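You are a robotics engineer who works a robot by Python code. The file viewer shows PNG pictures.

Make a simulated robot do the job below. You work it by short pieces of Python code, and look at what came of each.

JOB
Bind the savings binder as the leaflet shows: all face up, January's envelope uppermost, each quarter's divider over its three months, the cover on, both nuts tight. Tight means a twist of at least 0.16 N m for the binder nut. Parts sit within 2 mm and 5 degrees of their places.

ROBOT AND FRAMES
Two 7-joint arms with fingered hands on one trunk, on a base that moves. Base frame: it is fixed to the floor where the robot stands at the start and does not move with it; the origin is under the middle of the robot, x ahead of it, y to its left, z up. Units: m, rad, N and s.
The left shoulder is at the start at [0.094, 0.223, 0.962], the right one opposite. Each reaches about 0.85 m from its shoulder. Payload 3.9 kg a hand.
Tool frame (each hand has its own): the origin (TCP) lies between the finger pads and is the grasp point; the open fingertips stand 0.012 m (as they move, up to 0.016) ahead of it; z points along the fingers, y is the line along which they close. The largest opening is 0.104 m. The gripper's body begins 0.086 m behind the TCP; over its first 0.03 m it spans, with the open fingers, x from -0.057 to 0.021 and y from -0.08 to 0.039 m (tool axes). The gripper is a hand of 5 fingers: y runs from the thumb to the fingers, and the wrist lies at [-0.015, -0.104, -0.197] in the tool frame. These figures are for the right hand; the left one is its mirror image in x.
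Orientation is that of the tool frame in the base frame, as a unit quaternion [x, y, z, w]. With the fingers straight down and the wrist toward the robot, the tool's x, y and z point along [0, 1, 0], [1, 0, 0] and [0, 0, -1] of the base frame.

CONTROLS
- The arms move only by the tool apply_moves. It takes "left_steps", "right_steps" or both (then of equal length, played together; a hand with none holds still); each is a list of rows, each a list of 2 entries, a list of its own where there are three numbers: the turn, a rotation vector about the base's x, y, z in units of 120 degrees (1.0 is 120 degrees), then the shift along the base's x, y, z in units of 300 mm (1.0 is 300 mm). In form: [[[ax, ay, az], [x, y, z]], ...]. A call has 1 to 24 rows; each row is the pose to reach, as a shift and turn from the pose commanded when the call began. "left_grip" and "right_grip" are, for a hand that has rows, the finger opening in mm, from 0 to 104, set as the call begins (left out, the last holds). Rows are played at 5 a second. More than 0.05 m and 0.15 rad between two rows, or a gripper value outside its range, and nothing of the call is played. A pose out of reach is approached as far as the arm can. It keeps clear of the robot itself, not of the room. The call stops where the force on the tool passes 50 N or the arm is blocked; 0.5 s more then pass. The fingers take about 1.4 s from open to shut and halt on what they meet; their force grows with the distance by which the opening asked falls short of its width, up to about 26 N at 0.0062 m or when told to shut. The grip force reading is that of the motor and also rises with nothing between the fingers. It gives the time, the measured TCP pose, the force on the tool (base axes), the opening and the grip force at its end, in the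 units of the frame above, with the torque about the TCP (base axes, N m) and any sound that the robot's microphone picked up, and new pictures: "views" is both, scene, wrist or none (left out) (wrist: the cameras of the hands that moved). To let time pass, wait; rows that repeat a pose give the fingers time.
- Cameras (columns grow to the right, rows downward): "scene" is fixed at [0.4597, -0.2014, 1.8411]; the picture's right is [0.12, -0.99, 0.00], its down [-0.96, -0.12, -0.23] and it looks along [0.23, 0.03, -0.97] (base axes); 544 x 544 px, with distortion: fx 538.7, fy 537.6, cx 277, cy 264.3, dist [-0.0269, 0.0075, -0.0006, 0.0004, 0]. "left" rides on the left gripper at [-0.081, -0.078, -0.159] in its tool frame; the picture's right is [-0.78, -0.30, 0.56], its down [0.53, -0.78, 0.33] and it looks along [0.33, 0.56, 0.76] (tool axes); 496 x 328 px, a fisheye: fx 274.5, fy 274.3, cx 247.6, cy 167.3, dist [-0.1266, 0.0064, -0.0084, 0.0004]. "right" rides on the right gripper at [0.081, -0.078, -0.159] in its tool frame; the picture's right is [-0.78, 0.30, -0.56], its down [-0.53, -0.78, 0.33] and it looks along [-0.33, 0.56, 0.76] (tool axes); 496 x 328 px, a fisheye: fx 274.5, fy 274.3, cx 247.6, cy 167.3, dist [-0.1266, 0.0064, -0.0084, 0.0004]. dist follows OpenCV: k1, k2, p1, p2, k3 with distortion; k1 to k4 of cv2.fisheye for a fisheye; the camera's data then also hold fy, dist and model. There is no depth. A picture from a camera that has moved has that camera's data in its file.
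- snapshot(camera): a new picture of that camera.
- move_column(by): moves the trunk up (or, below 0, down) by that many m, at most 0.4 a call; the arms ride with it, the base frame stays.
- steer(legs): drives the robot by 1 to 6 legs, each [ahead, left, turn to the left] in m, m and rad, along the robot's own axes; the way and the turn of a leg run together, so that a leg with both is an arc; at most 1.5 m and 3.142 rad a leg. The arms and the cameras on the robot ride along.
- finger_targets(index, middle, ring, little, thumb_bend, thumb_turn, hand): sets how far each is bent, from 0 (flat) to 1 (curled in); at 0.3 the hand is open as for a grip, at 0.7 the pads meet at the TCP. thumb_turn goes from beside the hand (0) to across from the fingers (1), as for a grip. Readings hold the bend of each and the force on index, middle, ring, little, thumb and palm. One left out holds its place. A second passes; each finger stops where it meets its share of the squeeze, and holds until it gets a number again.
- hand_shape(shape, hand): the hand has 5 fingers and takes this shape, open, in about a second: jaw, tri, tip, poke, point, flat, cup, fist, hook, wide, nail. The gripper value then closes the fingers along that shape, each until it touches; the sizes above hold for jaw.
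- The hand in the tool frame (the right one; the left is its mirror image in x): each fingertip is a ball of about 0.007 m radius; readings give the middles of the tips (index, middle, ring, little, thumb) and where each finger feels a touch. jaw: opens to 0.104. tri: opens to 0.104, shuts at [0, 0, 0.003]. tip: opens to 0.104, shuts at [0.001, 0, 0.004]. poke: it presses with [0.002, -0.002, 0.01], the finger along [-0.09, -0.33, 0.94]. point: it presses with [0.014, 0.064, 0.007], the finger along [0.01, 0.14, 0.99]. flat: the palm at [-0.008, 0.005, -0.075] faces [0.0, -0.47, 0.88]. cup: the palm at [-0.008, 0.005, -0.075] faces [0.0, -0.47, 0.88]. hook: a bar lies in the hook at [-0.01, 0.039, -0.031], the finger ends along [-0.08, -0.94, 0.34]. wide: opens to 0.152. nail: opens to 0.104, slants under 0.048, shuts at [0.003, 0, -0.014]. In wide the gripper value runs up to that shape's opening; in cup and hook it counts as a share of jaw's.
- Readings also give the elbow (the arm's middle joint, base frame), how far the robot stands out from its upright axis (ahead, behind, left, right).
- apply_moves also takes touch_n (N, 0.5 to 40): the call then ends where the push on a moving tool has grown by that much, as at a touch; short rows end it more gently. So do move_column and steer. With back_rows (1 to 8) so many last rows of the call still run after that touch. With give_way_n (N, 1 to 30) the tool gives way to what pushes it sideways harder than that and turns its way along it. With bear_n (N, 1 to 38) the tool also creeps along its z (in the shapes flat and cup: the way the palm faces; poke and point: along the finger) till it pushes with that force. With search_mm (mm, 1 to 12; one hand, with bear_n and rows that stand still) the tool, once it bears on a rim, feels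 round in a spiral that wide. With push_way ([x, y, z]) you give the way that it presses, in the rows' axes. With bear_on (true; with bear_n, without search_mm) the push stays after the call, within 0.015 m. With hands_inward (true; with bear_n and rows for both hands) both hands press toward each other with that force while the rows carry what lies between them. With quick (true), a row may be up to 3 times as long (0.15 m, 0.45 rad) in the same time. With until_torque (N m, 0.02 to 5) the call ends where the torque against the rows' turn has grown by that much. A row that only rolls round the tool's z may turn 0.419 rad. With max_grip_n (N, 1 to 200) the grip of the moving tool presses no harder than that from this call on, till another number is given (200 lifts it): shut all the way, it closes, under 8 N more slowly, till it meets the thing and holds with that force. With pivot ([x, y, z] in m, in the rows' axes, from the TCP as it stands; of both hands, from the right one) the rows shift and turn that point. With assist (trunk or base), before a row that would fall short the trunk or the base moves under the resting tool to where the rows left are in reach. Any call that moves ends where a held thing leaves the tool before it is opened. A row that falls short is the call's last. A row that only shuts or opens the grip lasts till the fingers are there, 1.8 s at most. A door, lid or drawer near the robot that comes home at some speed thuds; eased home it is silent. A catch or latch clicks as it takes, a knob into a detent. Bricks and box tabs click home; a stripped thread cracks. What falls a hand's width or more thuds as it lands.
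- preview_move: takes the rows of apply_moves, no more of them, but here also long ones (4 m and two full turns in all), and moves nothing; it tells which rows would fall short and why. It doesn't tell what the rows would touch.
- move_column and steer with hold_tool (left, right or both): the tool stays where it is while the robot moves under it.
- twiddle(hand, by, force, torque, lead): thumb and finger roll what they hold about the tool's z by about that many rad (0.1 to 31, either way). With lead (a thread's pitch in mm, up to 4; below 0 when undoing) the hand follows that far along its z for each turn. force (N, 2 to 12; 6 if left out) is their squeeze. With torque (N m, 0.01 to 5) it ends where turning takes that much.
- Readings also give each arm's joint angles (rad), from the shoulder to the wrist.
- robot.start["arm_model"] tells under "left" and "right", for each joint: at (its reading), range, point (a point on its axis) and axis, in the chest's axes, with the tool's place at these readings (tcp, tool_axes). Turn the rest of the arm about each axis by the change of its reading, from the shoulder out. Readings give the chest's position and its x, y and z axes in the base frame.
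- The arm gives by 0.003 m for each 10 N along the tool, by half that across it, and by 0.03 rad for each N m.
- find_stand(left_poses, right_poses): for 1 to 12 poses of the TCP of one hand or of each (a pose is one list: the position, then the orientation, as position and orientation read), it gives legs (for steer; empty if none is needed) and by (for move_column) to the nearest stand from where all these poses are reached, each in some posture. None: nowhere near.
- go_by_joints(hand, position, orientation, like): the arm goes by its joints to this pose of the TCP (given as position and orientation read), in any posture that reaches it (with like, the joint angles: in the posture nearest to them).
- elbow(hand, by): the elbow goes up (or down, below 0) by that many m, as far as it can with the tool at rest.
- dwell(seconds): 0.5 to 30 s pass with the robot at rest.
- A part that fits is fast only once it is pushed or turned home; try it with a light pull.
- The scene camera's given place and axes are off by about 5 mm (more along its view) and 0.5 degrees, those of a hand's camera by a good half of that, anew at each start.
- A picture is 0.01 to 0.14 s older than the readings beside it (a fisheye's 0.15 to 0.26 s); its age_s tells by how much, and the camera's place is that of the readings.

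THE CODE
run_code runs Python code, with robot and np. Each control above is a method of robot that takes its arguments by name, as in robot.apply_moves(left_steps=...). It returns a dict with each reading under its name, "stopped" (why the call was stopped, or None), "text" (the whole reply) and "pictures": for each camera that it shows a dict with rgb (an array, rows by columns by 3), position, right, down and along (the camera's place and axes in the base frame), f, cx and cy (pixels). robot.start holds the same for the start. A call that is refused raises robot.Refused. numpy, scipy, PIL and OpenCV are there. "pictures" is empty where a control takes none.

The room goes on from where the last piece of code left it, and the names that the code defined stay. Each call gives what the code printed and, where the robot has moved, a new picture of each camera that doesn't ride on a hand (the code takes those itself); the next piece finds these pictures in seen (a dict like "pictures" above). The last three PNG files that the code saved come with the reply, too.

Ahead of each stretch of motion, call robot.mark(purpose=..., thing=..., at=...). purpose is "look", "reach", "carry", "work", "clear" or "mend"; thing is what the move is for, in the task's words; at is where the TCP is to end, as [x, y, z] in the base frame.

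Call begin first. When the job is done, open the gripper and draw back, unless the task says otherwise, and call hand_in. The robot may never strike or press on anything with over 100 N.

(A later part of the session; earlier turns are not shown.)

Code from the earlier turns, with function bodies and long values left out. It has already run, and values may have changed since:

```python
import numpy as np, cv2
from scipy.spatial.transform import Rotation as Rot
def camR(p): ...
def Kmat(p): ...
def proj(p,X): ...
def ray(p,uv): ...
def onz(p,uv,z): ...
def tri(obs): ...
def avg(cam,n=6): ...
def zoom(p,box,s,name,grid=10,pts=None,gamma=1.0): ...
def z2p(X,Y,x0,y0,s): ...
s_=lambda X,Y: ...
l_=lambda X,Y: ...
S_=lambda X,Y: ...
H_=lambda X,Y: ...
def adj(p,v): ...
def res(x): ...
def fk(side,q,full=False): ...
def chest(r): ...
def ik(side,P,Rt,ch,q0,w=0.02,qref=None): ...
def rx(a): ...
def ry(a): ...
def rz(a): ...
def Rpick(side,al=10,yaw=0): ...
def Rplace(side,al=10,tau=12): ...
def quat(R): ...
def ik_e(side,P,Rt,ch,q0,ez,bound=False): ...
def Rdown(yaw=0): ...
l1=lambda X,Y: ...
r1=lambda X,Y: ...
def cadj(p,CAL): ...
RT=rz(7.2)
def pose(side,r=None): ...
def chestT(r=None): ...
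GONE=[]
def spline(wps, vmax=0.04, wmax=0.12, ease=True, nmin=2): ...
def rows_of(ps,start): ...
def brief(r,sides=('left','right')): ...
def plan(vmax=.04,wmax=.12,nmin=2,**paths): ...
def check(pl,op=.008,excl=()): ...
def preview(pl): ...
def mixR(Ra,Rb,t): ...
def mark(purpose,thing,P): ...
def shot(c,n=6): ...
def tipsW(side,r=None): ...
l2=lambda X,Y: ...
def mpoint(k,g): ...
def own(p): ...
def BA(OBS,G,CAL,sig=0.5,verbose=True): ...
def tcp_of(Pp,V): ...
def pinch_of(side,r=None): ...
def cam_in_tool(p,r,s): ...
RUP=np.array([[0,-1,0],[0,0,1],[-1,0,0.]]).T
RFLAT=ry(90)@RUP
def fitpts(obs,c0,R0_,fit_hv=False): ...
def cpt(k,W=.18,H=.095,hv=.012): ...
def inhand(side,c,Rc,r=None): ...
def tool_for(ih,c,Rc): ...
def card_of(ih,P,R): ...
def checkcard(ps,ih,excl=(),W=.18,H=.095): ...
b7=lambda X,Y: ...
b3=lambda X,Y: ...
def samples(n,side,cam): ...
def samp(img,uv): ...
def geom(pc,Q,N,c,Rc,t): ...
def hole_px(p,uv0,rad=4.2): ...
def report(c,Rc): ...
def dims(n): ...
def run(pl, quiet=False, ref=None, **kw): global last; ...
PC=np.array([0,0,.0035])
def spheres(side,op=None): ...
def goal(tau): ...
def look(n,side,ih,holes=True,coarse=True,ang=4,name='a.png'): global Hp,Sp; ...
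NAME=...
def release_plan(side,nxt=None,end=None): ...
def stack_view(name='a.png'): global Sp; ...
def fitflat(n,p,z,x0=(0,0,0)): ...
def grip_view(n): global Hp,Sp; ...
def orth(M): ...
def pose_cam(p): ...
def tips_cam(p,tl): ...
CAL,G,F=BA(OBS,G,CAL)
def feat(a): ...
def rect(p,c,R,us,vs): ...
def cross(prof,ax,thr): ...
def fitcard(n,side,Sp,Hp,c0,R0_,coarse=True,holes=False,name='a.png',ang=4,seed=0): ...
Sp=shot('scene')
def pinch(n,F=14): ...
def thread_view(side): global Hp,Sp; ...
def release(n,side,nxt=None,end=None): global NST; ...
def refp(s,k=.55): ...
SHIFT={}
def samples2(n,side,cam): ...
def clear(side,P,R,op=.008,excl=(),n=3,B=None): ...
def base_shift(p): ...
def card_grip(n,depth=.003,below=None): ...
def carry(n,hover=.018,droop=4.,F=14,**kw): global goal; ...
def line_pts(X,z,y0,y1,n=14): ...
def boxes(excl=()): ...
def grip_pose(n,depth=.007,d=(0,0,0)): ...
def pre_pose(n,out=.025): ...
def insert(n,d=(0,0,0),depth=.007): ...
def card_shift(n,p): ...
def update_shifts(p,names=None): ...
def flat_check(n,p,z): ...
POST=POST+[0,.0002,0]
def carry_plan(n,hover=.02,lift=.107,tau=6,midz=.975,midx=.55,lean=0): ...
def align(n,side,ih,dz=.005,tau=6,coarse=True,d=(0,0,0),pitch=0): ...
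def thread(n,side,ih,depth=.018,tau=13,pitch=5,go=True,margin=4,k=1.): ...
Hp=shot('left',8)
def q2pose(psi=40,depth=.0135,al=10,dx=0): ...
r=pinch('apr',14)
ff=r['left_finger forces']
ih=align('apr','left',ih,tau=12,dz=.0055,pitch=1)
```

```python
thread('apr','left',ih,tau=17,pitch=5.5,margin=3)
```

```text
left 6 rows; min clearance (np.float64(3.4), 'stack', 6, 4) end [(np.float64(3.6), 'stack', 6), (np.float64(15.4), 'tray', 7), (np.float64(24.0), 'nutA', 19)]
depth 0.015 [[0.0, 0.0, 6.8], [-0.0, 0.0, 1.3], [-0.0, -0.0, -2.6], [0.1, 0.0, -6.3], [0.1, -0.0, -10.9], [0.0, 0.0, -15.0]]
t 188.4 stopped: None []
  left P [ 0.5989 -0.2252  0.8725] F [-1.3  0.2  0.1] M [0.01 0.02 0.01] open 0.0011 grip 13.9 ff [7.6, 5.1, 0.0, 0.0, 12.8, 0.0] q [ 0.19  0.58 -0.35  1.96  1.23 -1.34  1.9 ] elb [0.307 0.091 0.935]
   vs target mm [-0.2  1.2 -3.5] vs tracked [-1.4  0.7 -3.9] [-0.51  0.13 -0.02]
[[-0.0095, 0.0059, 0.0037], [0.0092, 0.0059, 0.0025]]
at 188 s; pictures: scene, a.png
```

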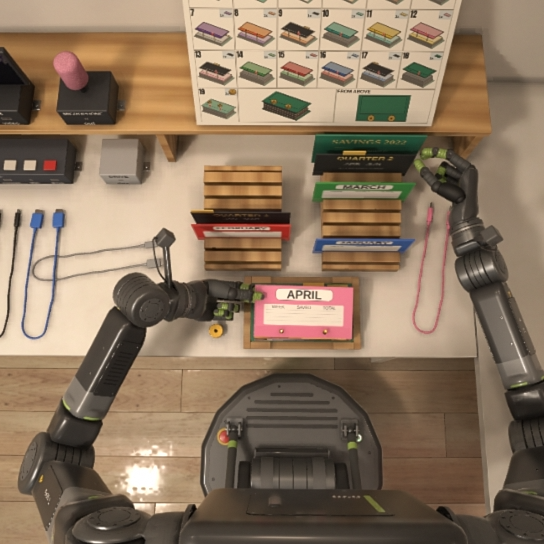

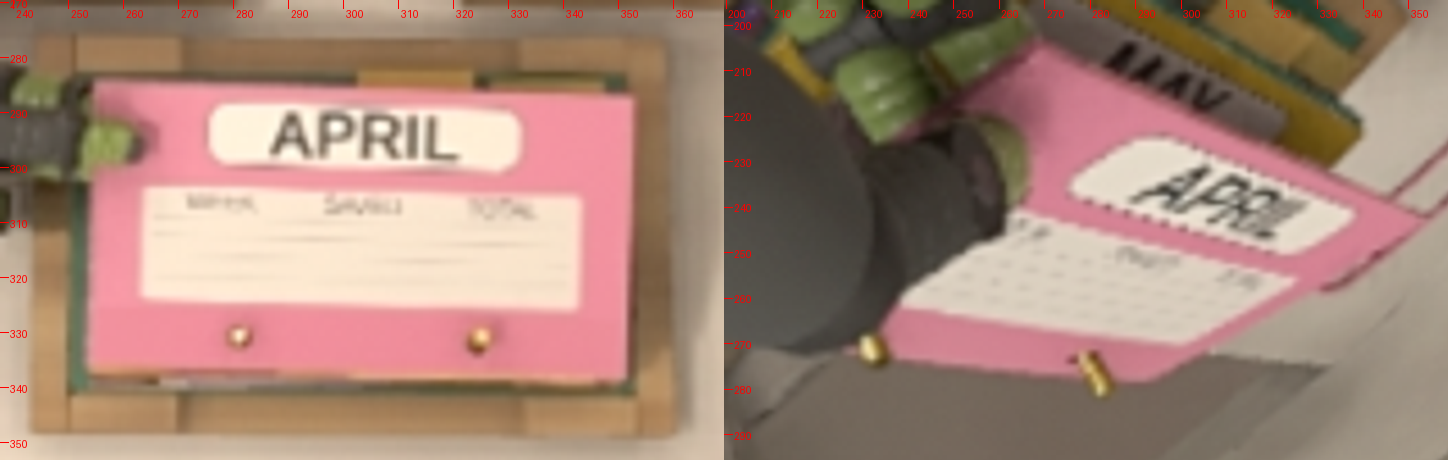

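```python
def release_plan(side,nxt=None,end=None):
    sg=1 if side=='left' else -1; P,R=pose(side); Pt,Rt=end or pre_pose(nxt)
    up=np.array([0,0,np.clip(4-clear(side,P,R,n=1)[0][0],0,3)*.001])
    mid=np.array([.5*(P[0]+Pt[0])-.015,-.307+sg*.25,max(.925,Pt[2]+.01)])
    pl=plan(vmax=.032,wmax=.125,**{side:[(P+up+[0,sg*.02,0],R),(P+[0,sg*.06,.018],mixR(R,Rt,.08)),(mid,mixR(R,Rt,.6)),(Pt,Rt)]})
    pl[side]=[(P+up*.5,R),(P+up,R)]+[(P+up+[0,sg*.006,0],R)]+pl[side]
    return pl
release('apr','left','feb')
flat_check('apr',Sp,.8115+11*.0026)
update_shifts(Sp)
grip_view('q2')
```

```text
left 16 rows; min clearance (np.float64(2.2), 'stack', 6, 0) end [(np.float64(11.3), 'feb', 20), (np.float64(13.8), 'q1', 0), (np.float64(37.4), 'nutB', 28)]
every row is in reach
t 192.2 stopped: None []
  left P [ 0.7203 -0.085   0.8999] F [ 0.3 -0.7  0.2] M [0.   0.02 0.01] open 0.0076 grip 0.1 ff [0.0, 0.0, 0.0, 0.0, 0.0, 0.1] q [ 0.13  0.36  0.17  1.47  1.78 -0.99  0.06] elb [0.293 0.029 0.9  ]
   vs target mm [-0.5 -1.8  1.3] vs tracked [-1.9 -1.1 -2.6] [ 0.11  0.31 -0.64]
[[-0.0084, 0.0101, 0.0033], [0.0092, 0.01, 0.003], [0.0255, -0.0075, -0.0547], [0.0364, -0.008, -0.0618], [-0.0006, -0.0108, 0.0026]]
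apr centre off mm [0.4 1.3] yaw 0.79 bloom 0.30
feb q 0.67 lean 0.5 slide -1.0; q1 q 0.55 lean -2.5 slide -0.5; jan q 0.82 lean -0.0 slide 4.0; mar q 0.94 lean -0.0 slide 6.0; q2 q 0.97 lean -0.0 slide 5.5; cov q 0.99 lean -0.0 slide 0.0; 
cam in tool [ 0.0829 -0.0775 -0.1592]
box 391 121
at 192 s; pictures: scene, a.png, b.png
```

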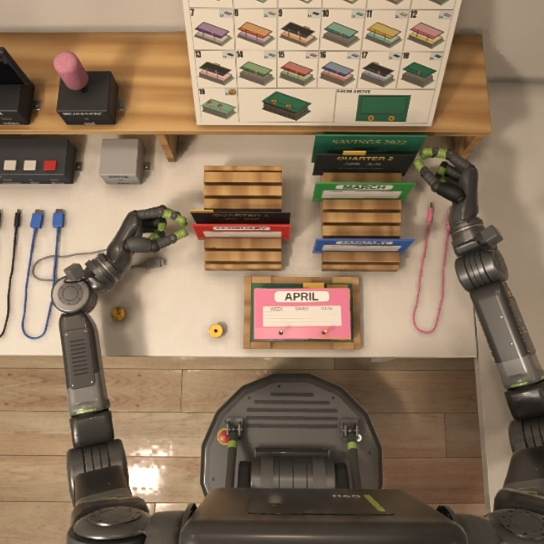

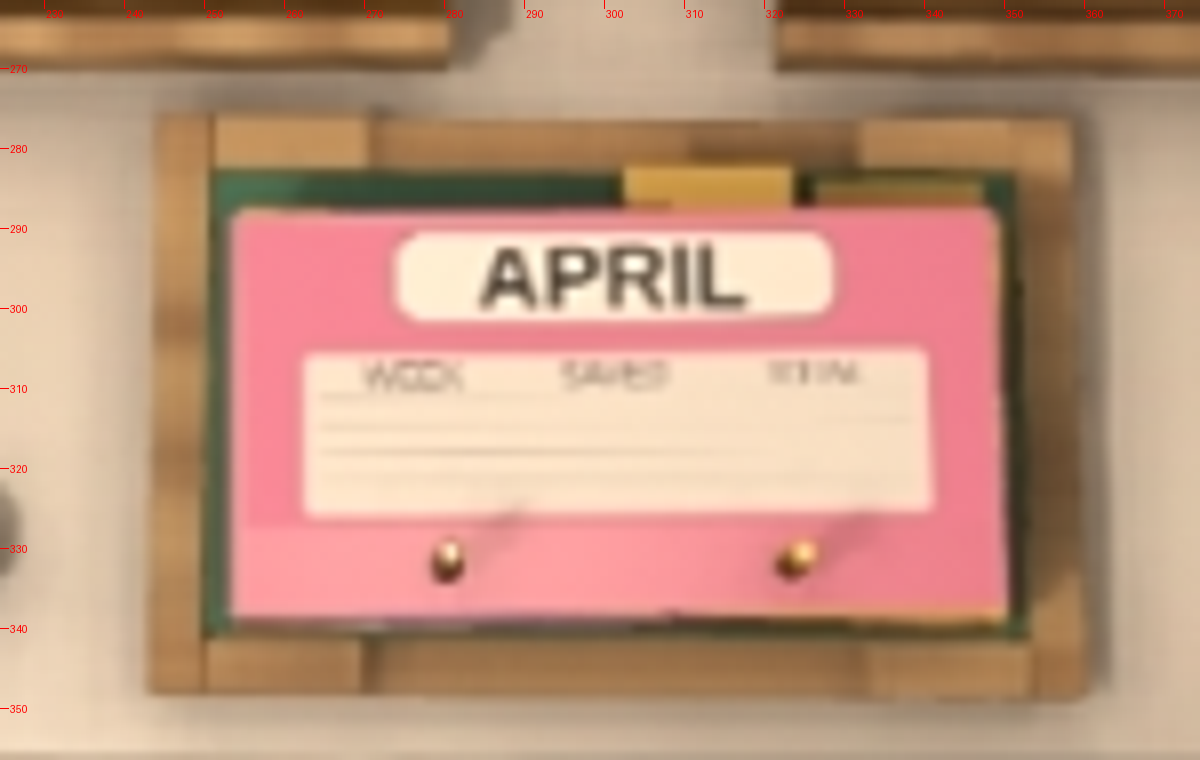

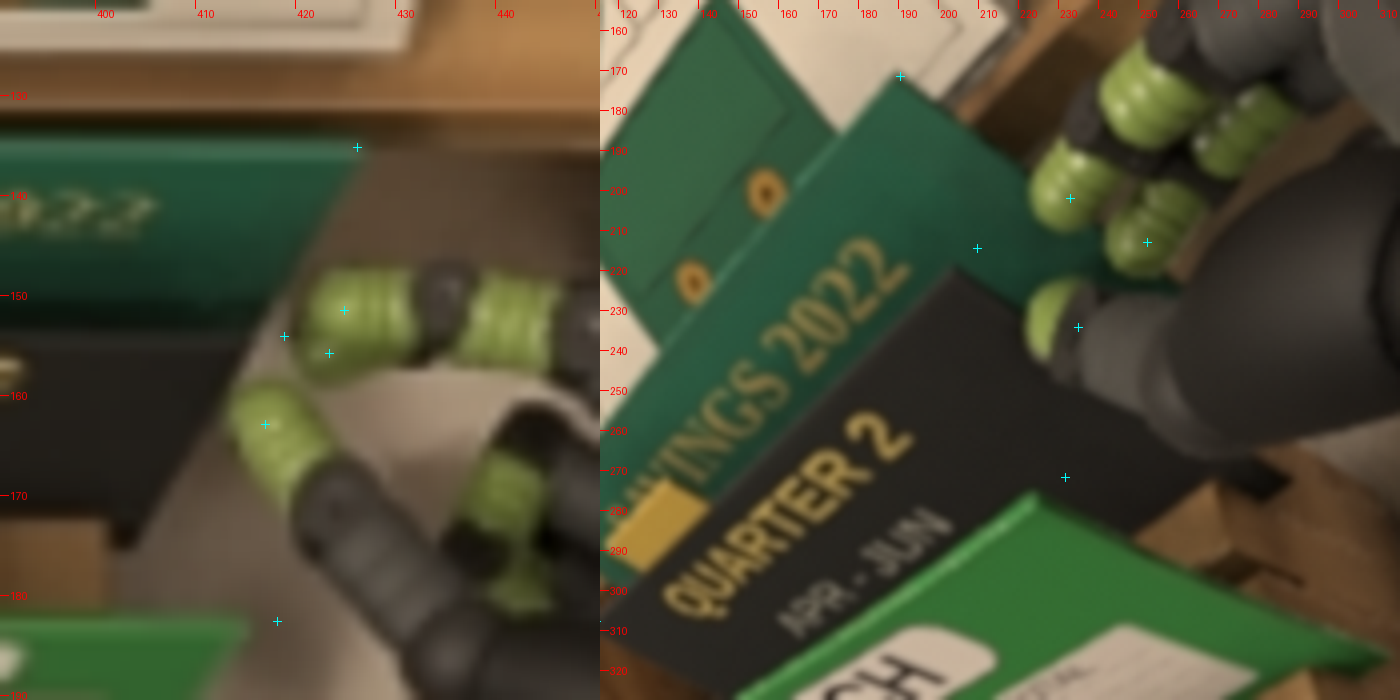

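```python
Pt,Rt=grip_pose('q2',.0135)
off=pose_cam(Hp)[0]-pose('right')[0];print(off*1000)
mark('reach',NAME['q2'],Pt);Pt=Pt-.5*off
P,R=pose('right')
pl=plan(vmax=.008,right=[(Pt+[0,-.018,0],Rt),(Pt,Rt)])
pl['right']=[(np.r_[Pt[0],P[1],Pt[2]],Rt)]+pl['right']
r=run(pl,ref=refp('right',.6),right_grip=15.5);print(r['right_fingertips'],(tipsW('right')@RT).round(4))
grip_view('q2');update_shifts(Sp,['q2','cov','mar'])
```

```text
[-0.01820707  0.09132801  1.63374755]
t 193.8 stopped: None []
  right P [ 0.8395 -0.5014  0.9363] F [ 1.8 -5.3  1.9] M [-0.02  0.11  0.21] open 0.0143 grip 0.2 ff [0.1, 1.6, 0.0, 0.0, 5.6, 0.0] q [ 0.34  0.5  -0.42  1.52 -0.1  -0.1   2.17] elb [ 0.345 -0.679  0.932]
   vs target mm [-0.1 -4.2 -1. ] vs tracked [ 0.6 -3.9 -1. ] [ 0.32  0.15 -0.09]
[[0.0092, 0.0132, 0.0044], [-0.0092, 0.0144, 0.0047], [-0.0253, -0.0071, -0.056], [-0.0356, -0.0092, -0.0616], [0.0003, -0.0143, 0.0034]] [[ 0.8526 -0.5052  0.9458]
 [ 0.8537 -0.5073  0.9275]
 [ 0.7993 -0.5431  0.9146]
 [ 0.7942 -0.5471  0.9047]
 [ 0.8303 -0.4899  0.9357]]
cam in tool [ 0.0852 -0.0781 -0.1587]
box 379 122
q2 q 0.97 lean -0.0 slide 5.5; cov q 0.81 lean 5.0 slide 0.0; mar q 0.86 lean -2.0 slide 9.5;
at 194 s; pictures: scene, b.png
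```

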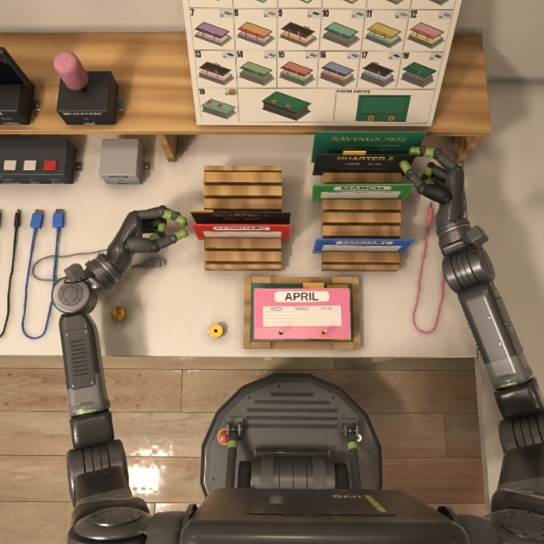

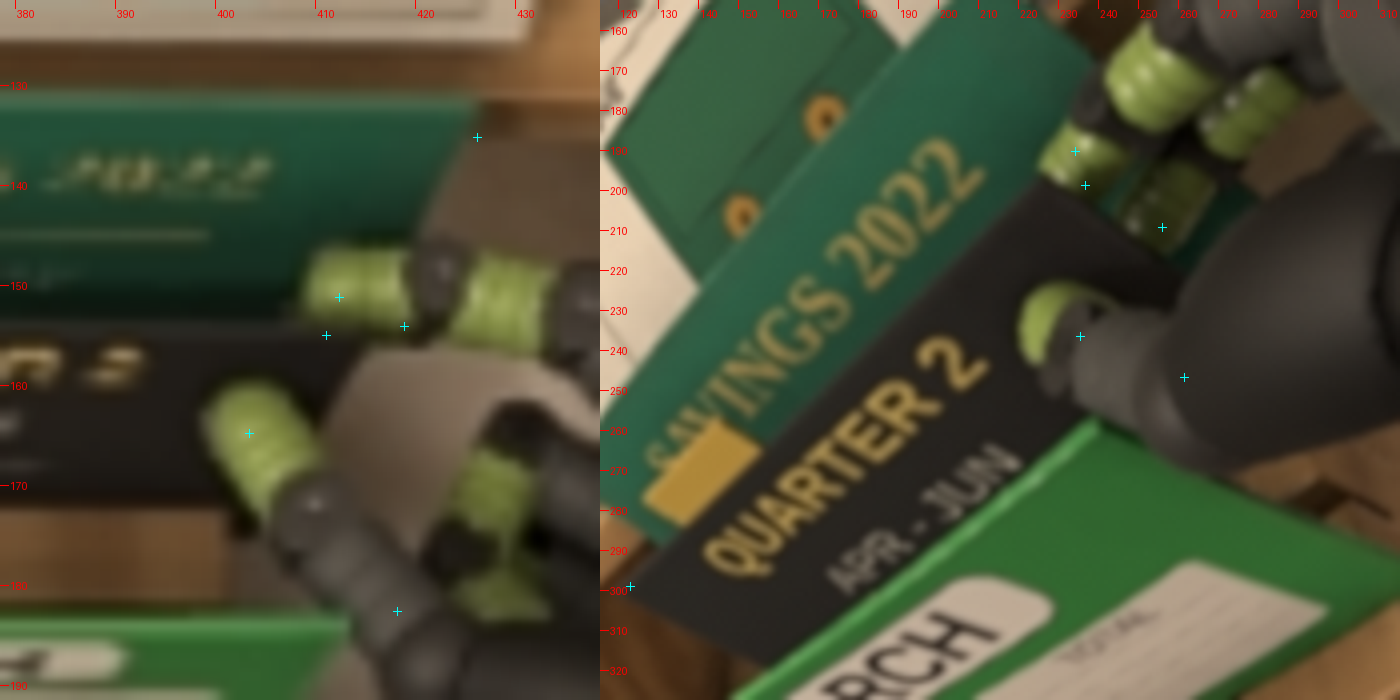

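```python
r=pinch('q2',9);print((tipsW('right')@RT).round(4))
grip_view('q2');update_shifts(Sp,['q2','cov','mar'])
```

```text
t 195.4 stopped: None []
  right P [ 0.8394 -0.4956  0.9365] F [-0.8  0.5  0.5] M [0.04 0.01 0.16] open 0.0013 grip 9.3 ff [5.3, 3.9, 0.0, 0.1, 10.3, 0.1] q [ 0.33  0.49 -0.42  1.51 -0.11 -0.1   2.16] elb [ 0.345 -0.676  0.929]
   vs target mm [-0.1  5.8  0.2] vs tracked [ 0.5  1.9 -0.8] [ 0.34 -0.09  0.17]
[[0.0093, 0.0086, 0.0042], [-0.0091, 0.0072, 0.004], [-0.0249, -0.007, -0.0625], [-0.0363, -0.0079, -0.067], [0.0002, -0.0071, 0.0026]] [[0.0108, 0.0106, -0.0083], [-0.0077, 0.0044, -0.0004], None, None, [0.0003, -0.0036, 0.0059]] [0.69, 0.7, 0.99, 1.0, 0.7, 1.0]
[[ 0.8488 -0.4968  0.9459]
 [ 0.8475 -0.4976  0.9275]
 [ 0.7956 -0.5427  0.9155]
 [ 0.7922 -0.5467  0.9044]
 [ 0.8354 -0.4892  0.9362]]
cam in tool [ 0.0841 -0.0777 -0.1597]
box 375 122
q2 q 0.75 lean 1.0 slide 5.5; cov q 0.84 lean 5.0 slide 0.0; mar q 0.83 lean -2.5 slide 8.5;
at 195 s; pictures: scene, b.png
```

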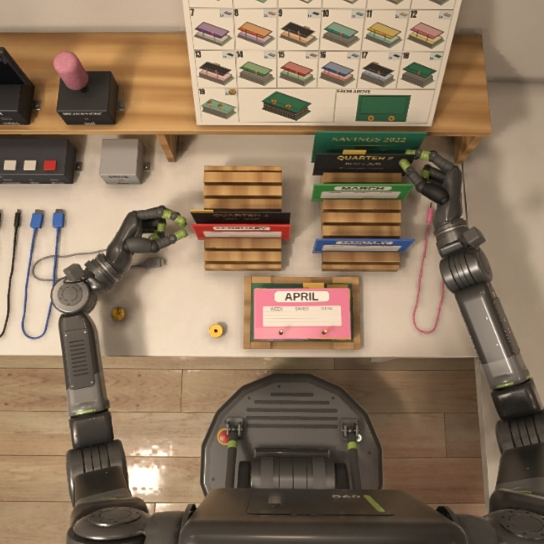

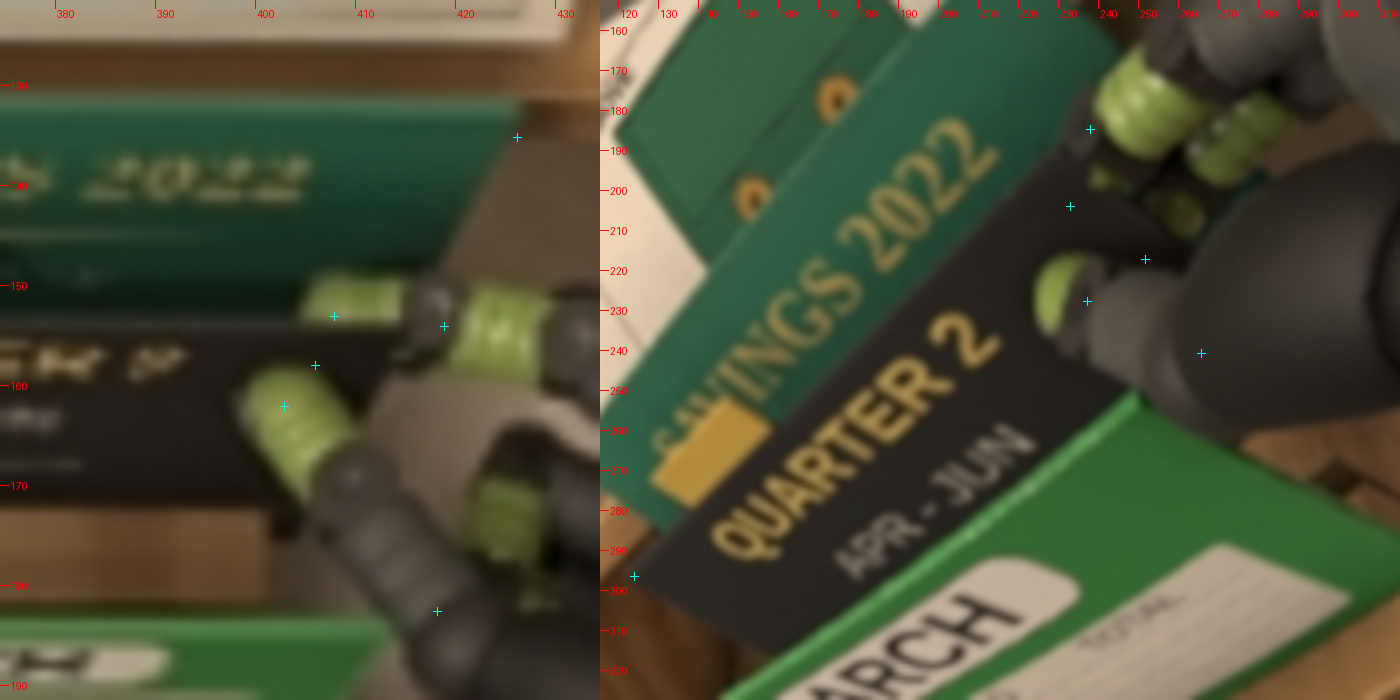

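```python
P,R=pose('right');pv=np.array([.8418,-.4932,.9365])
rows=[]
for a,dy in ((6,.001),(11,.005),(15,.011),(19,.017),(22,.022),(24,.026)):
    D=Rot.from_rotvec(np.radians(a)*np.array([0,0,1.])).as_matrix()
    rows.append((pv+D@(P-pv)+[0,-dy,0],D@R))
print([clear('right',*p,excl=('q2','mar'),n=2) for p in rows])
preview({'right':rows})
mark('carry',NAME['q2'],rows[-1][0])
r=run({'right':rows});print(r['right_fingertips'],r['right_touch'],(tipsW('right')@RT).round(4))
grip_view('q2')
```

```text
[[(np.float64(-3.0), 'cov', 6), (np.float64(19.1), 'shelf', 7)], [(np.float64(-4.9), 'cov', 6), (np.float64(15.2), 'shelf', 7)], [(np.float64(-4.3), 'cov', 6), (np.float64(12.3), 'shelf', 7)], [(np.float64(-0.3), 'cov', 6), (np.float64(9.6), 'shelf', 7)], [(np.float64(3.4), 'cov', 6), (np.float64(7.7), 'shelf', 7)], [(np.float64(5.1), 'cov', 5), (np.float64(6.6), 'shelf', 7)]]
every row is in reach
right fingertips at the last pose, as now bent (base frame): [[0.908, -0.411, 0.947], [0.908, -0.413, 0.929], [0.886, -0.477, 0.917], [0.885, -0.483, 0.906], [0.893, -0.411, 0.937]]
t 197.6 stopped: None []
  right P [ 0.8405 -0.5239  0.9353] F [ 0.4 -0.3  0.4] M [ 0.01 -0.01 -0.01] open 0.0006 grip 9.1 ff [2.8, 3.2, 0.1, 0.0, 5.9, 0.0] q [ 0.71  0.75 -0.91  1.14 -0.08  0.5   2.53] elb [ 0.407 -0.744  1.021]
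   vs target mm [-0.1 -1.5 -1.2] vs tracked [ 0.4  0.4 -2. ] [ 0.24 -0.13 -0.02]
[[0.0093, 0.0068, 0.0044], [-0.0093, 0.0066, 0.003], [-0.0251, -0.005, -0.0647], [-0.0372, -0.0062, -0.0696], [0.0002, -0.0057, 0.0024]] [[0.0091, 0.0029, 0.0032], [-0.0081, 0.0025, 0.0009], None, None, [0.0002, 0.0004, 0.0046]] [[ 0.8478 -0.5205  0.9446]
 [ 0.8479 -0.5233  0.9262]
 [ 0.8209 -0.5873  0.9144]
 [ 0.819  -0.5927  0.9026]
 [ 0.8355 -0.5202  0.935 ]]
cam in tool [ 0.0841 -0.0795 -0.1578]
box 390 123
at 198 s; pictures: scene, b.png
```

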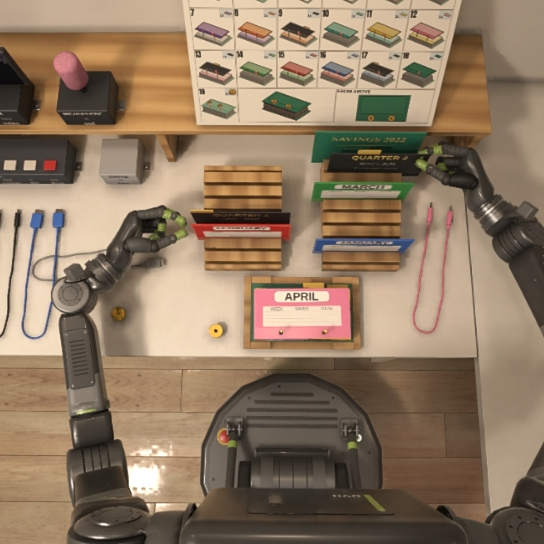

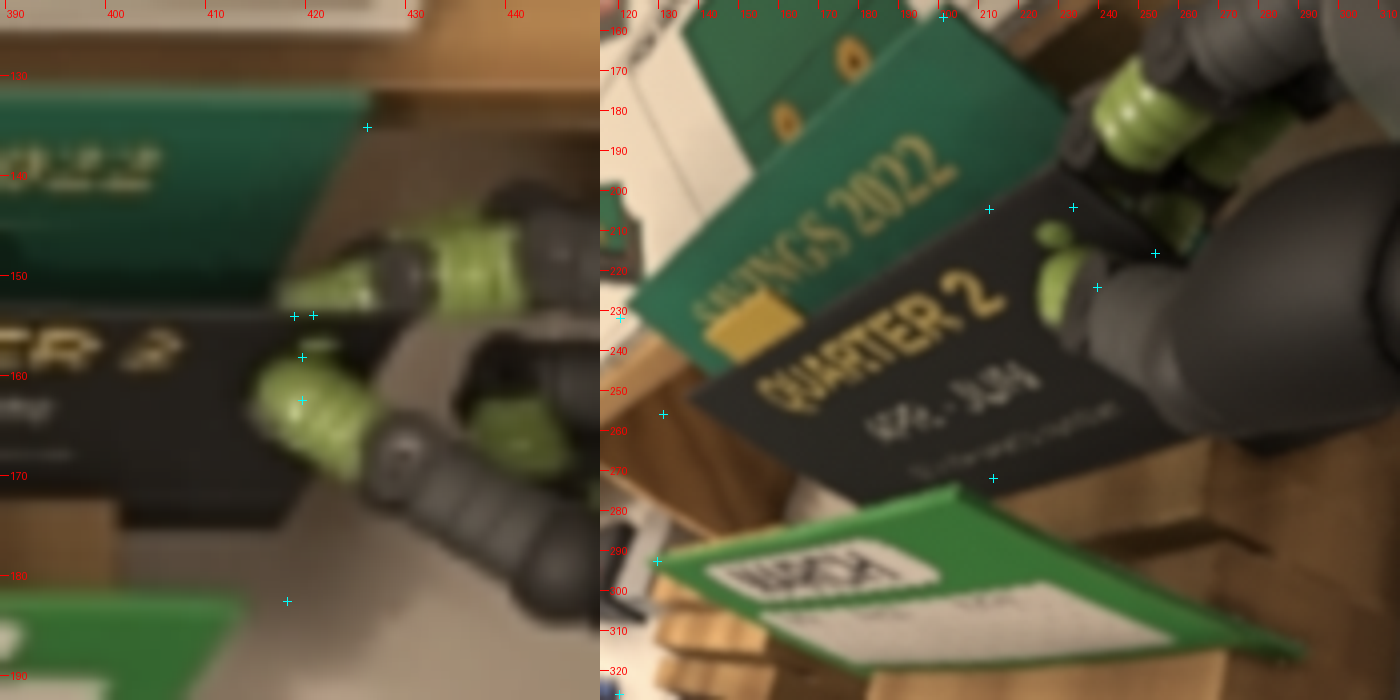

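```python
SHIFT['q2']=np.array([0,-.019,0])
pl,_=carry_plan('q2',lift=.102,tau=12,lean=.002);GONE.remove('q2')
preview(pl)
```

```text
right 17 rows; min clearance (np.float64(5.3), 'shelf', 7, 0) end [(np.float64(24.6), 'stack', 6), (np.float64(41.3), 'tray', 7), (np.float64(50.7), 'table', 7)]
card clearance [(27, 'cov'), (27, 'cov'), (28, 'cov'), (32, 'cov'), (31, 'mar'), (27, 'mar'), (41, 'mar'), (49, 'q1'), (53, 'jan'), (56, 'jan'), (71, 'jan'), (83, 'jan'), (82, 'jan'), (67, 'posts'), (53, 'posts'), (38, 'posts'), (20, 'posts')]
right hand would fall short: row 11, 12, 13, 14 (row 11: joint 3, 7 at its end (1 is at the shoulder); short by 0.017 m and 0.087 rad; another posture of the arm reaches the last pose; with assist the robot looks for a place from which the rows are in reach)
right fingertips at the last pose, as now bent (base frame): [[0.65, -0.309, 0.895], [0.633, -0.313, 0.891], [0.624, -0.379, 0.916], [0.613, -0.386, 0.915], [0.638, -0.31, 0.906]]
at 198 s; pictures: scene
```

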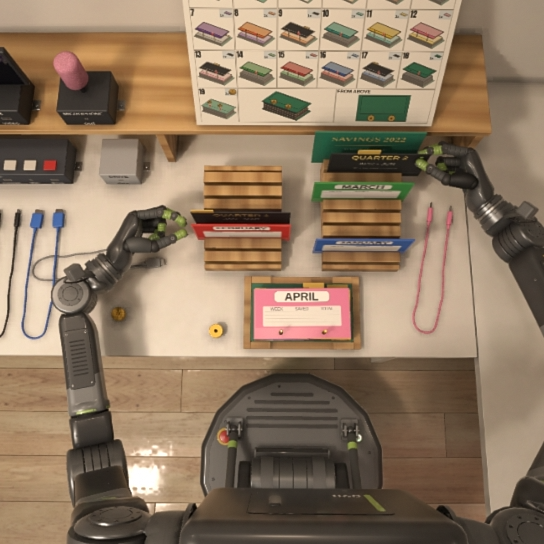

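```python
def q2_plan(yaw=0,roll_mid=.6,pit=0,midP=None,lift=.102,droop=10,tau=12,hover=.016,show=False,pre=None):
    n='q2';s='right';sg=-1;W,H,hv,t=dims(n)
    P,R=pose(s);top=(RT.T@mpoint(n+'_tl',G)+RT.T@mpoint(n+'_tr',G))/2+SHIFT[n]
    c0=top+[-t/2,0,-H+hv];c0[0]=P[0]-t/2+(R@PC)[0]
    ih=inhand(s,c0,RUP);Pe,Re=tool_for(ih,POST+[0,0,hover+.088*np.radians(droop)],rx(-sg*droop)@goal(tau))
    P1=P+[-.004,0,lift];mid=np.array([.55*Pe[0]+.45*P1[0],.5*P1[1]+.5*Pe[1],P1[2]-.03]) if midP is None else np.array(midP)
    w=[(P+[-.002,0,.012],R),(P+[-.004,0,lift*.85],R),(P1+[-.012,.003,.004],mixR(R,Re,.1*roll_mid/.6))]
    if pre is not None: w.append((np.array(pre[0]),rz(-pre[1])@rx(-pre[2])@mixR(R,Re,pre[3])))
    w+=[(mid,rz(-yaw)@rx(-pit)@mixR(R,Re,roll_mid)),(Pe+[0,0,.015],Re),(Pe,Re)]
    pl=plan(vmax=.036,wmax=.125,right=w)
    if show: check(pl,excl=('q2',));checkcard(pl[s],ih,excl=('q2',))
    return pl,ih
def pv(pl):
    s=next(iter(pl))
    if len(pl[s])>24: return 'too long %d'%len(pl[s])
    return '%d rows: '%len(pl[s])+robot.preview_move(**{s+'_steps':rows_of(pl[s],pose(s))})['text'].split('\n')[0][:150]
for yaw in (0,15,30):
  for rm in (.2,.6):
    for pit in (0,15):
        print(yaw,rm,pit,pv(q2_plan(yaw,rm,pit)[0]))
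```

```text
0 0.2 0 22 rows: every row is in reach
0 0.2 15 23 rows: every row is in reach
0 0.6 0 17 rows: right hand would fall short: row 11, 12, 13, 14, 15, 16, 17 (row 11: joint 3, 7 at its end (1 is at the shoulder); short by 0.007 m and 0.035 rad; ano
0 0.6 15 18 rows: right hand would fall short: row 10, 11, 12, 13, 14, 15 (row 10: joint 3, 7 at its end (1 is at the shoulder); short by 0.017 m and 0.087 rad; another
15 0.2 0 23 rows: every row is in reach
15 0.2 15 23 rows: every row is in reach
15 0.6 0 18 rows: every row is in reach
15 0.6 15 19 rows: every row is in reach
30 0.2 0 too long 25
30 0.2 15 too long 25
30 0.6 0 21 rows: every row is in reach
30 0.6 15 22 rows: every row is in reach
at 198 s; pictures: scene
```

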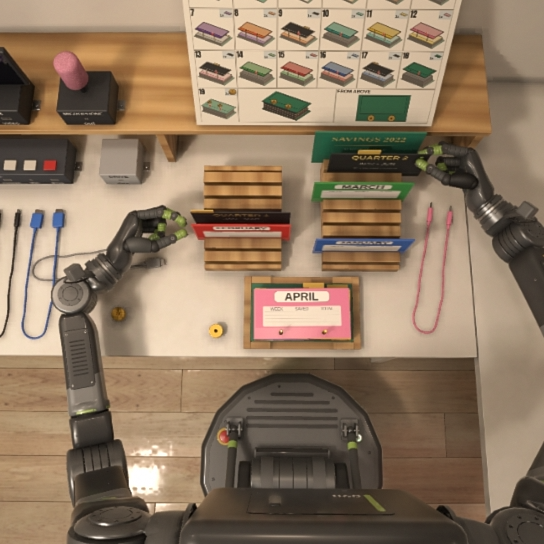

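```python
for a in ((15,.5),(20,.5),(25,.5),(20,.4),(20,.6)): print(a,pv(q2_plan(*a)[0]))
pl,ih=q2_plan(20,.5,show=True)
t=pv(pl)
cl=min(clear('right',*p,excl=('q2',),n=1)[0][0] for p in pl['right'])
if 'every row' in t and cl>4:
    GONE.append('q2');s='right'
    mark('carry',NAME['q2'],pl[s][-1][0]-[0,0,.025])
    r=run(pl,max_grip_n=14);print(r[s+'_fingertips'][:2],r['text'][:300])
    c,Rc=card_of(ih,*pose(s));p=pinch_of(s)[0];D=rx(-10);ih=inhand(s,p+D@(c-p),D@Rc)
    ih=look('q2',s,ih,holes=False,ang=4.5)
```

```text
(15, 0.5) 19 rows: every row is in reach
(20, 0.5) 20 rows: every row is in reach
(25, 0.5) 21 rows: every row is in reach
(20, 0.4) 20 rows: every row is in reach
(20, 0.6) 19 rows: every row is in reach
right 20 rows; min clearance (np.float64(5.3), 'shelf', 7, 0) end [(np.float64(19.3), 'stack', 6), (np.float64(31.6), 'tray', 7), (np.float64(41.6), 'table', 7)]
card clearance [(27, 'cov'), (27, 'cov'), (28, 'cov'), (29, 'cov'), (34, 'mar'), (26, 'mar'), (34, 'mar'), (45, 'mar'), (41, 'q1'), (35, 'q1'), (42, 'q1'), (55, 'feb'), (73, 'jan'), (83, 'q1'), (80, 'posts'), (70, 'posts'), (61, 'posts'), (52, 'posts'), (40, 'posts'), (23, 'posts')]
t 202.8 stopped: None []
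  right P [ 0.5971 -0.3927  0.898 ] F [-0.5 -0.4 -0.5] M [-0.03 -0.01  0.01] open 0.0015 grip 14.3 ff [5.2, 5.8, 0.0, 0.1, 10.8, 0.0] q [ 0.78  1.05 -1.23  1.99  1.66 -0.66  2.  ] elb [ 0.365 -0.804  1.078]
   vs target mm [ 0.9 -1.6  2.4] vs tracked [ 1.3 -1.2  0.4] [-0.12  0.14 -0.17]
[[0.0073, 0.0055, 0.0026], [-0.0093, 0.0066, 0.003]] time_s: 202.8
left_position: [0.7248, 0.0068, 0.9007]
left_orientation: [0.453, 0.583, -0.411, 0.535]
left_force: [-0.9, -0.3, 0.2]
left_torque: [-0.03, -0.01, 0.0]
left_opening: 0.0076
left_grip_force: 0.0
left_shape: tri
left_bend: [0.68, 0.68, 0.95, 0.96, 0.67, 1.0]
left_finger forces: [0.0, 0.1,
fit ['scene 58/58 med 0.17', '[0.19, 0.11, 0.06, 0.15, None, None, None, None]', 'right 45/45 med 0.32'] pinch in card mm [75.7 63.8 -2.5]
holes - post tips (mm): L [ 5.1 -3.4  5.7] R [ 0.3 -2.8 14.2] rot vs flat [ -6.5 -15.4  -2.6]
in-hand change mm [-0.7 10.3  0.2] deg [-6.8  1.9 -3.3]
at 203 s; pictures: scene, a.png
```

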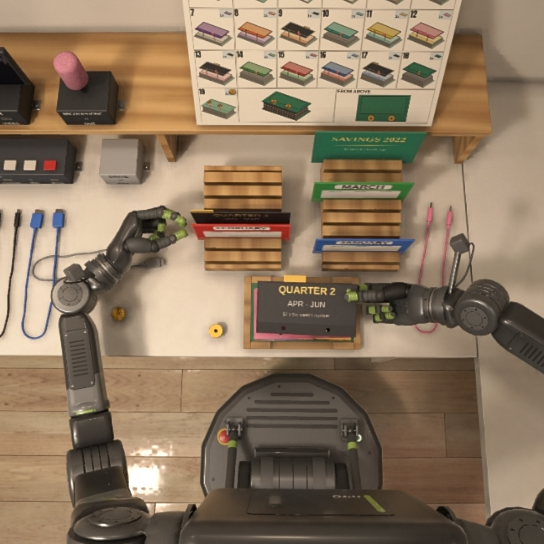

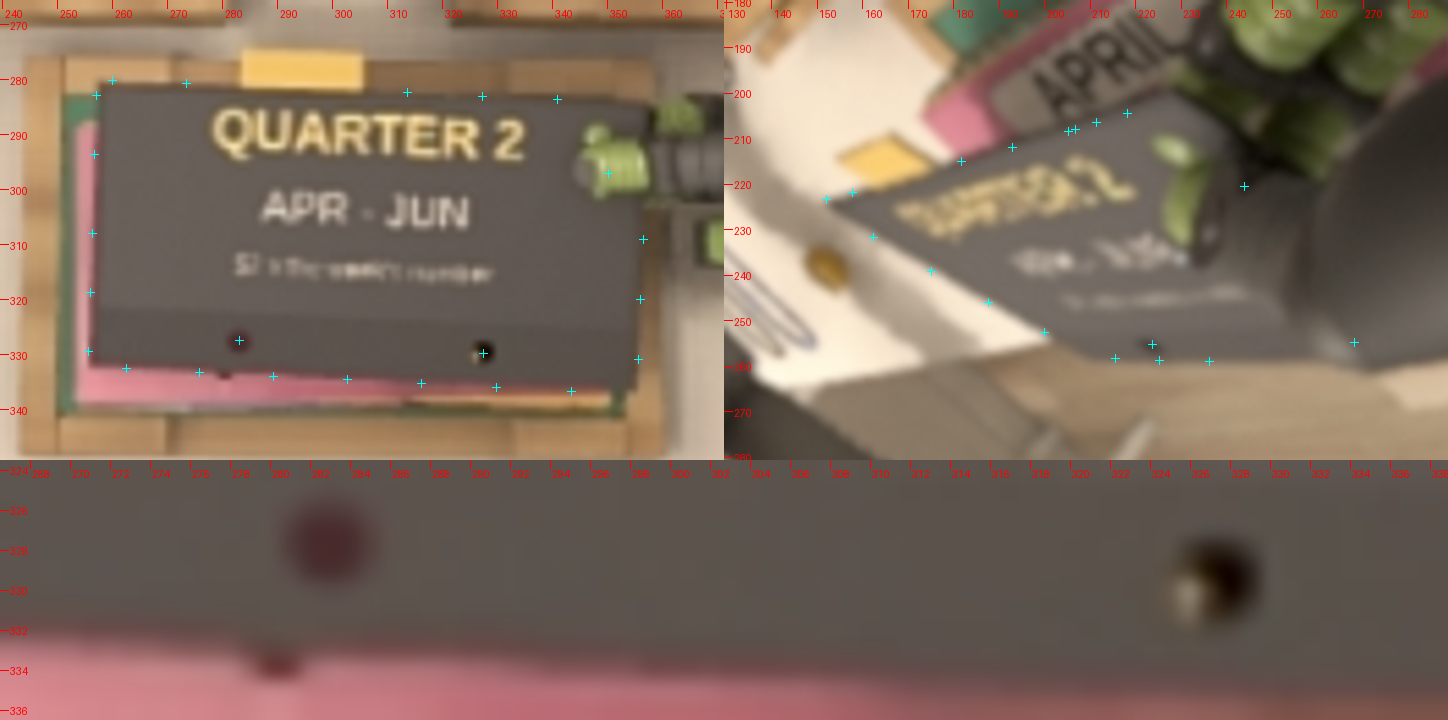

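```python
for tau,p_,dz in ((13,2,.006),(14,3,.007),(18,6,-.008),(19,7,-.010)):
    print(tau,p_,dz,clear('right',*tool_for(ih,POST+[0,0,dz],rx(-p_)@goal(tau)),n=2))
ih=align('q2','right',ih,tau=13,dz=.0065,pitch=2)
```

```text
13 2 0.006 [(np.float64(8.5), 'stack', 7), (np.float64(19.4), 'tray', 7)]
14 3 0.007 [(np.float64(10.1), 'stack', 7), (np.float64(23.4), 'tray', 7)]
18 6 -0.008 [(np.float64(6.3), 'stack', 6), (np.float64(18.8), 'tray', 7)]
19 7 -0.01 [(np.float64(6.9), 'stack', 6), (np.float64(20.0), 'tray', 7)]
right 4 rows; min clearance (np.float64(8.6), 'stack', 7, 3) end [(np.float64(8.6), 'stack', 7), (np.float64(19.9), 'tray', 7), (np.float64(29.9), 'table', 7)]
t 203.9 stopped: None []
  right P [ 0.5994 -0.3878  0.8865] F [ 0.1 -0.3  1. ] M [-0.05 -0.01  0.  ] open 0.0015 grip 14.4 ff [5.2, 5.7, 0.0, 0.0, 10.7, 0.1] q [ 0.73  0.99 -1.19  1.88  1.85 -0.72  1.77] elb [ 0.37  -0.795  1.057]
   vs target mm [-0.3 -0.4  0.4] vs tracked [ 0.1 -1.1  0.9] [-0.2  -0.23  0.02]
[[0.0073, 0.0055, 0.0026], [-0.0093, 0.0066, 0.003]]
fit ['scene 58/58 med 0.15', '[-0.34, -0.0, 0.08, 0.09, None, None, None, None]', 'right 41/45 med 0.22'] pinch in card mm [74.  64.1 -2.3]
holes - post tips (mm): L [ 0.8 -0.2  4.4] R [ 0.3 -0.1  7.7] rot vs flat [ -2.3 -13.2  -0.1]
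in-hand change mm [0.9 0.5 0.4] deg [-0.3  0.5  0.2]
at 204 s; pictures: scene, a.png
```

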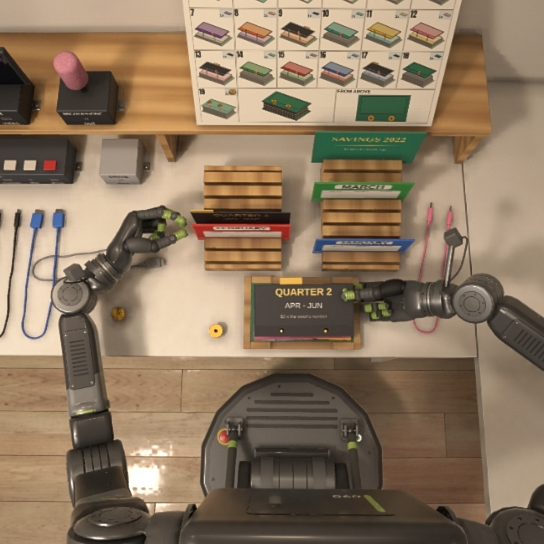

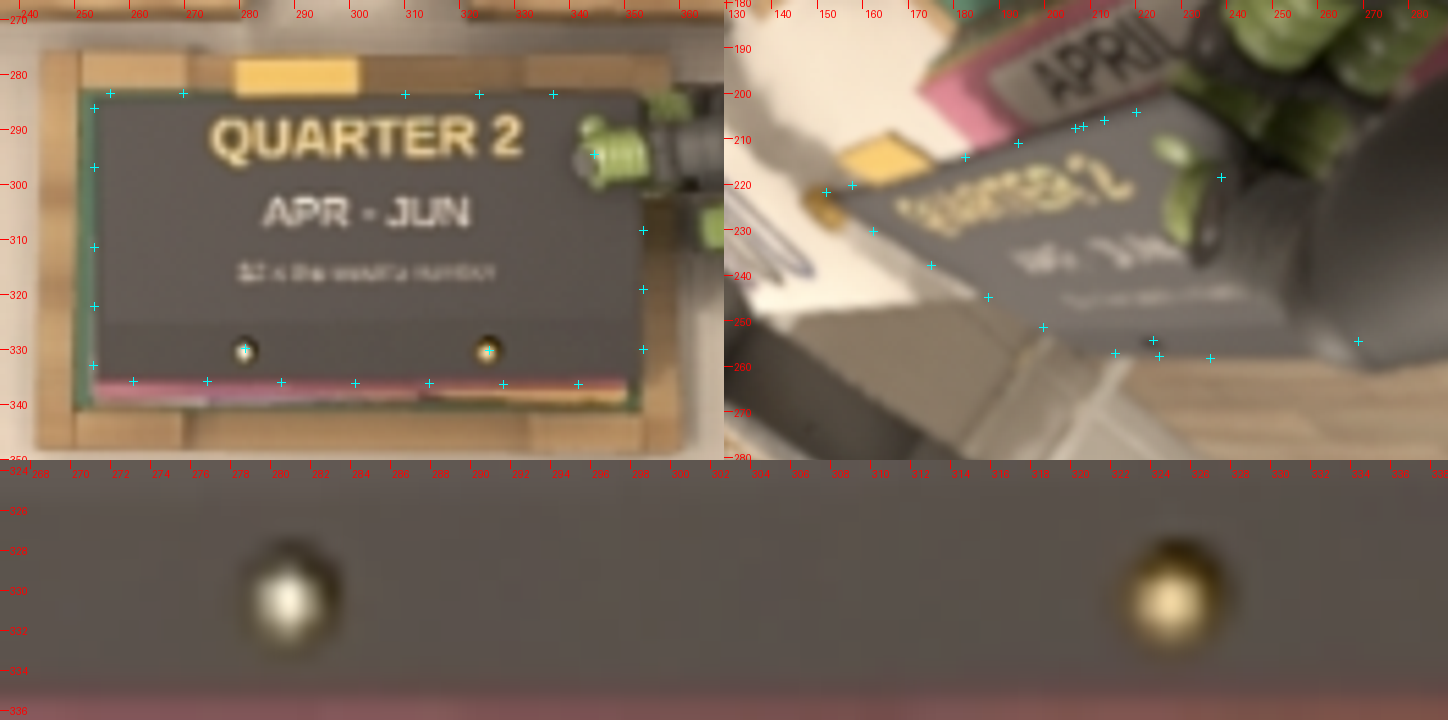

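```python
def thread(n,side,ih,depth=.018,tau=13,pitch=5,go=True,margin=4,d=(-.0002,0,0),p1=None,dt=1):
    sg=1 if side=='left' else -1; d=np.array(d); PT=POST+d
    c,Rc=card_of(ih,*pose(side)); rv=np.degrees(Rot.from_matrix(Rc@RFLAT.T).as_rotvec());t0=-rv[1];p0=sg*rv[0]
    p1=max(1,p0+.7) if p1 is None else p1
    while True:
        e=tool_for(ih,PT+[0,0,-depth],rx(sg*pitch)@goal(tau))
        if clear(side,*e,n=1)[0][0]>=margin or depth<.006:break
        depth-=.001
    w=[tool_for(ih,PT+[0,0,-.003],rx(sg*p1)@goal(t0+dt)),e]
    pl=plan(vmax=.004,wmax=.035,**{side:w})
    if np.linalg.norm((c-PT)[:2])>.0007:
        P0_,R0_=tool_for(ih,np.r_[PT[:2],c[2]-.0005],rx(sg*p0)@goal(t0));pl[side]=[(P0_,R0_)]+[p for p in pl[side]]
        for i in (1,2):
            cc,RR=card_of(ih,*pl[side][i]);pl[side][i]=tool_for(ih,np.r_[PT[:2],cc[2]],RR)
    check(pl);print('depth',round(depth,3),[((card_of(ih,*p)[0]-POST)*1000).round(1).tolist() for p in pl[side]])
    if not go: return
    r=run(pl);print(r[side+'_fingertips'][:2]);thread_view(side)
thread('q2','right',ih,depth=.012,tau=18,pitch=6,margin=3.5,p1=3,dt=2)
```

```text
right 5 rows; min clearance (np.float64(3.8), 'stack', 6, 2) end [(np.float64(4.4), 'stack', 6), (np.float64(16.9), 'tray', 7), (np.float64(26.9), 'table', 7)]
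depth 0.01 [[-0.2, 0.0, 5.5], [-0.2, 0.0, 0.5], [-0.2, -0.0, -3.7], [-0.3, 0.1, -7.0], [-0.2, 0.0, -10.0]]
t 205.2 stopped: None []
  right P [ 0.599  -0.3844  0.8801] F [ 0.3 -0.9 -1.1] M [ 0.03  0.07 -0.01] open 0.0014 grip 14.2 ff [5.7, 5.3, 0.0, 0.0, 11.1, 0.0] q [ 0.77  1.   -1.25  1.91  1.72 -0.66  1.82] elb [ 0.374 -0.794  1.068]
   vs target mm [ 1.   1.1 -0.7] vs tracked [1.2 0.  0.2] [ 0.1  -0.28 -0.21]
[[0.0073, 0.0055, 0.0026], [-0.0087, 0.0064, 0.0028]]
at 205 s; pictures: scene, a.png
```

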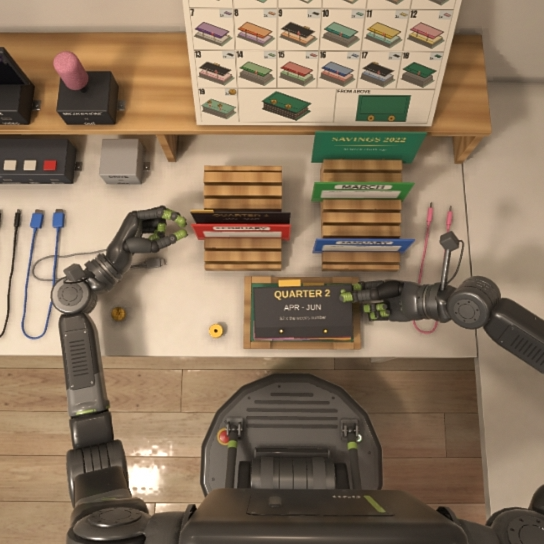

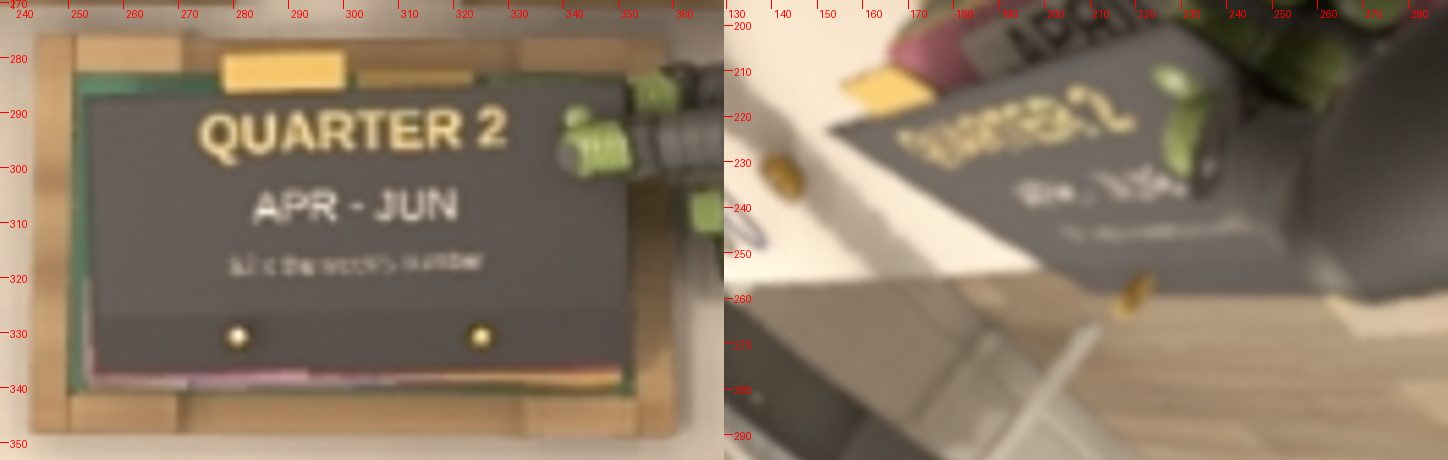

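```python
ih2=look('q2','right',ih,coarse=False)
Lp=shot('left',6);uv=proj(cadj(Lp,CAL),np.array([POST+[0,.04,0],POST-[0,.04,0]])@RT.T);print(uv)
zoom(Lp,(280,228,420,328),8,'b.png',pts=uv,gamma=.7)
```

```text
fit ['scene 56/58 med 0.23', '[-0.15, -0.05, 0.46, 0.45, None, None, None, None]', 'right 45/45 med 0.26'] pinch in card mm [74.6 64.2 -2.2]
holes - post tips (mm): L [ -0.3  -0.8 -12.9] R [ 0.  -0.4 -4.8] rot vs flat [ -5.7 -16.7   1.1]
in-hand change mm [-1.  -1.8 -2.1] deg [ 0.2 -0.4  1.3]
[[359.4013273  375.25125466]
 [374.948748   359.74795848]]
at 205 s; pictures: a.png, b.png
```

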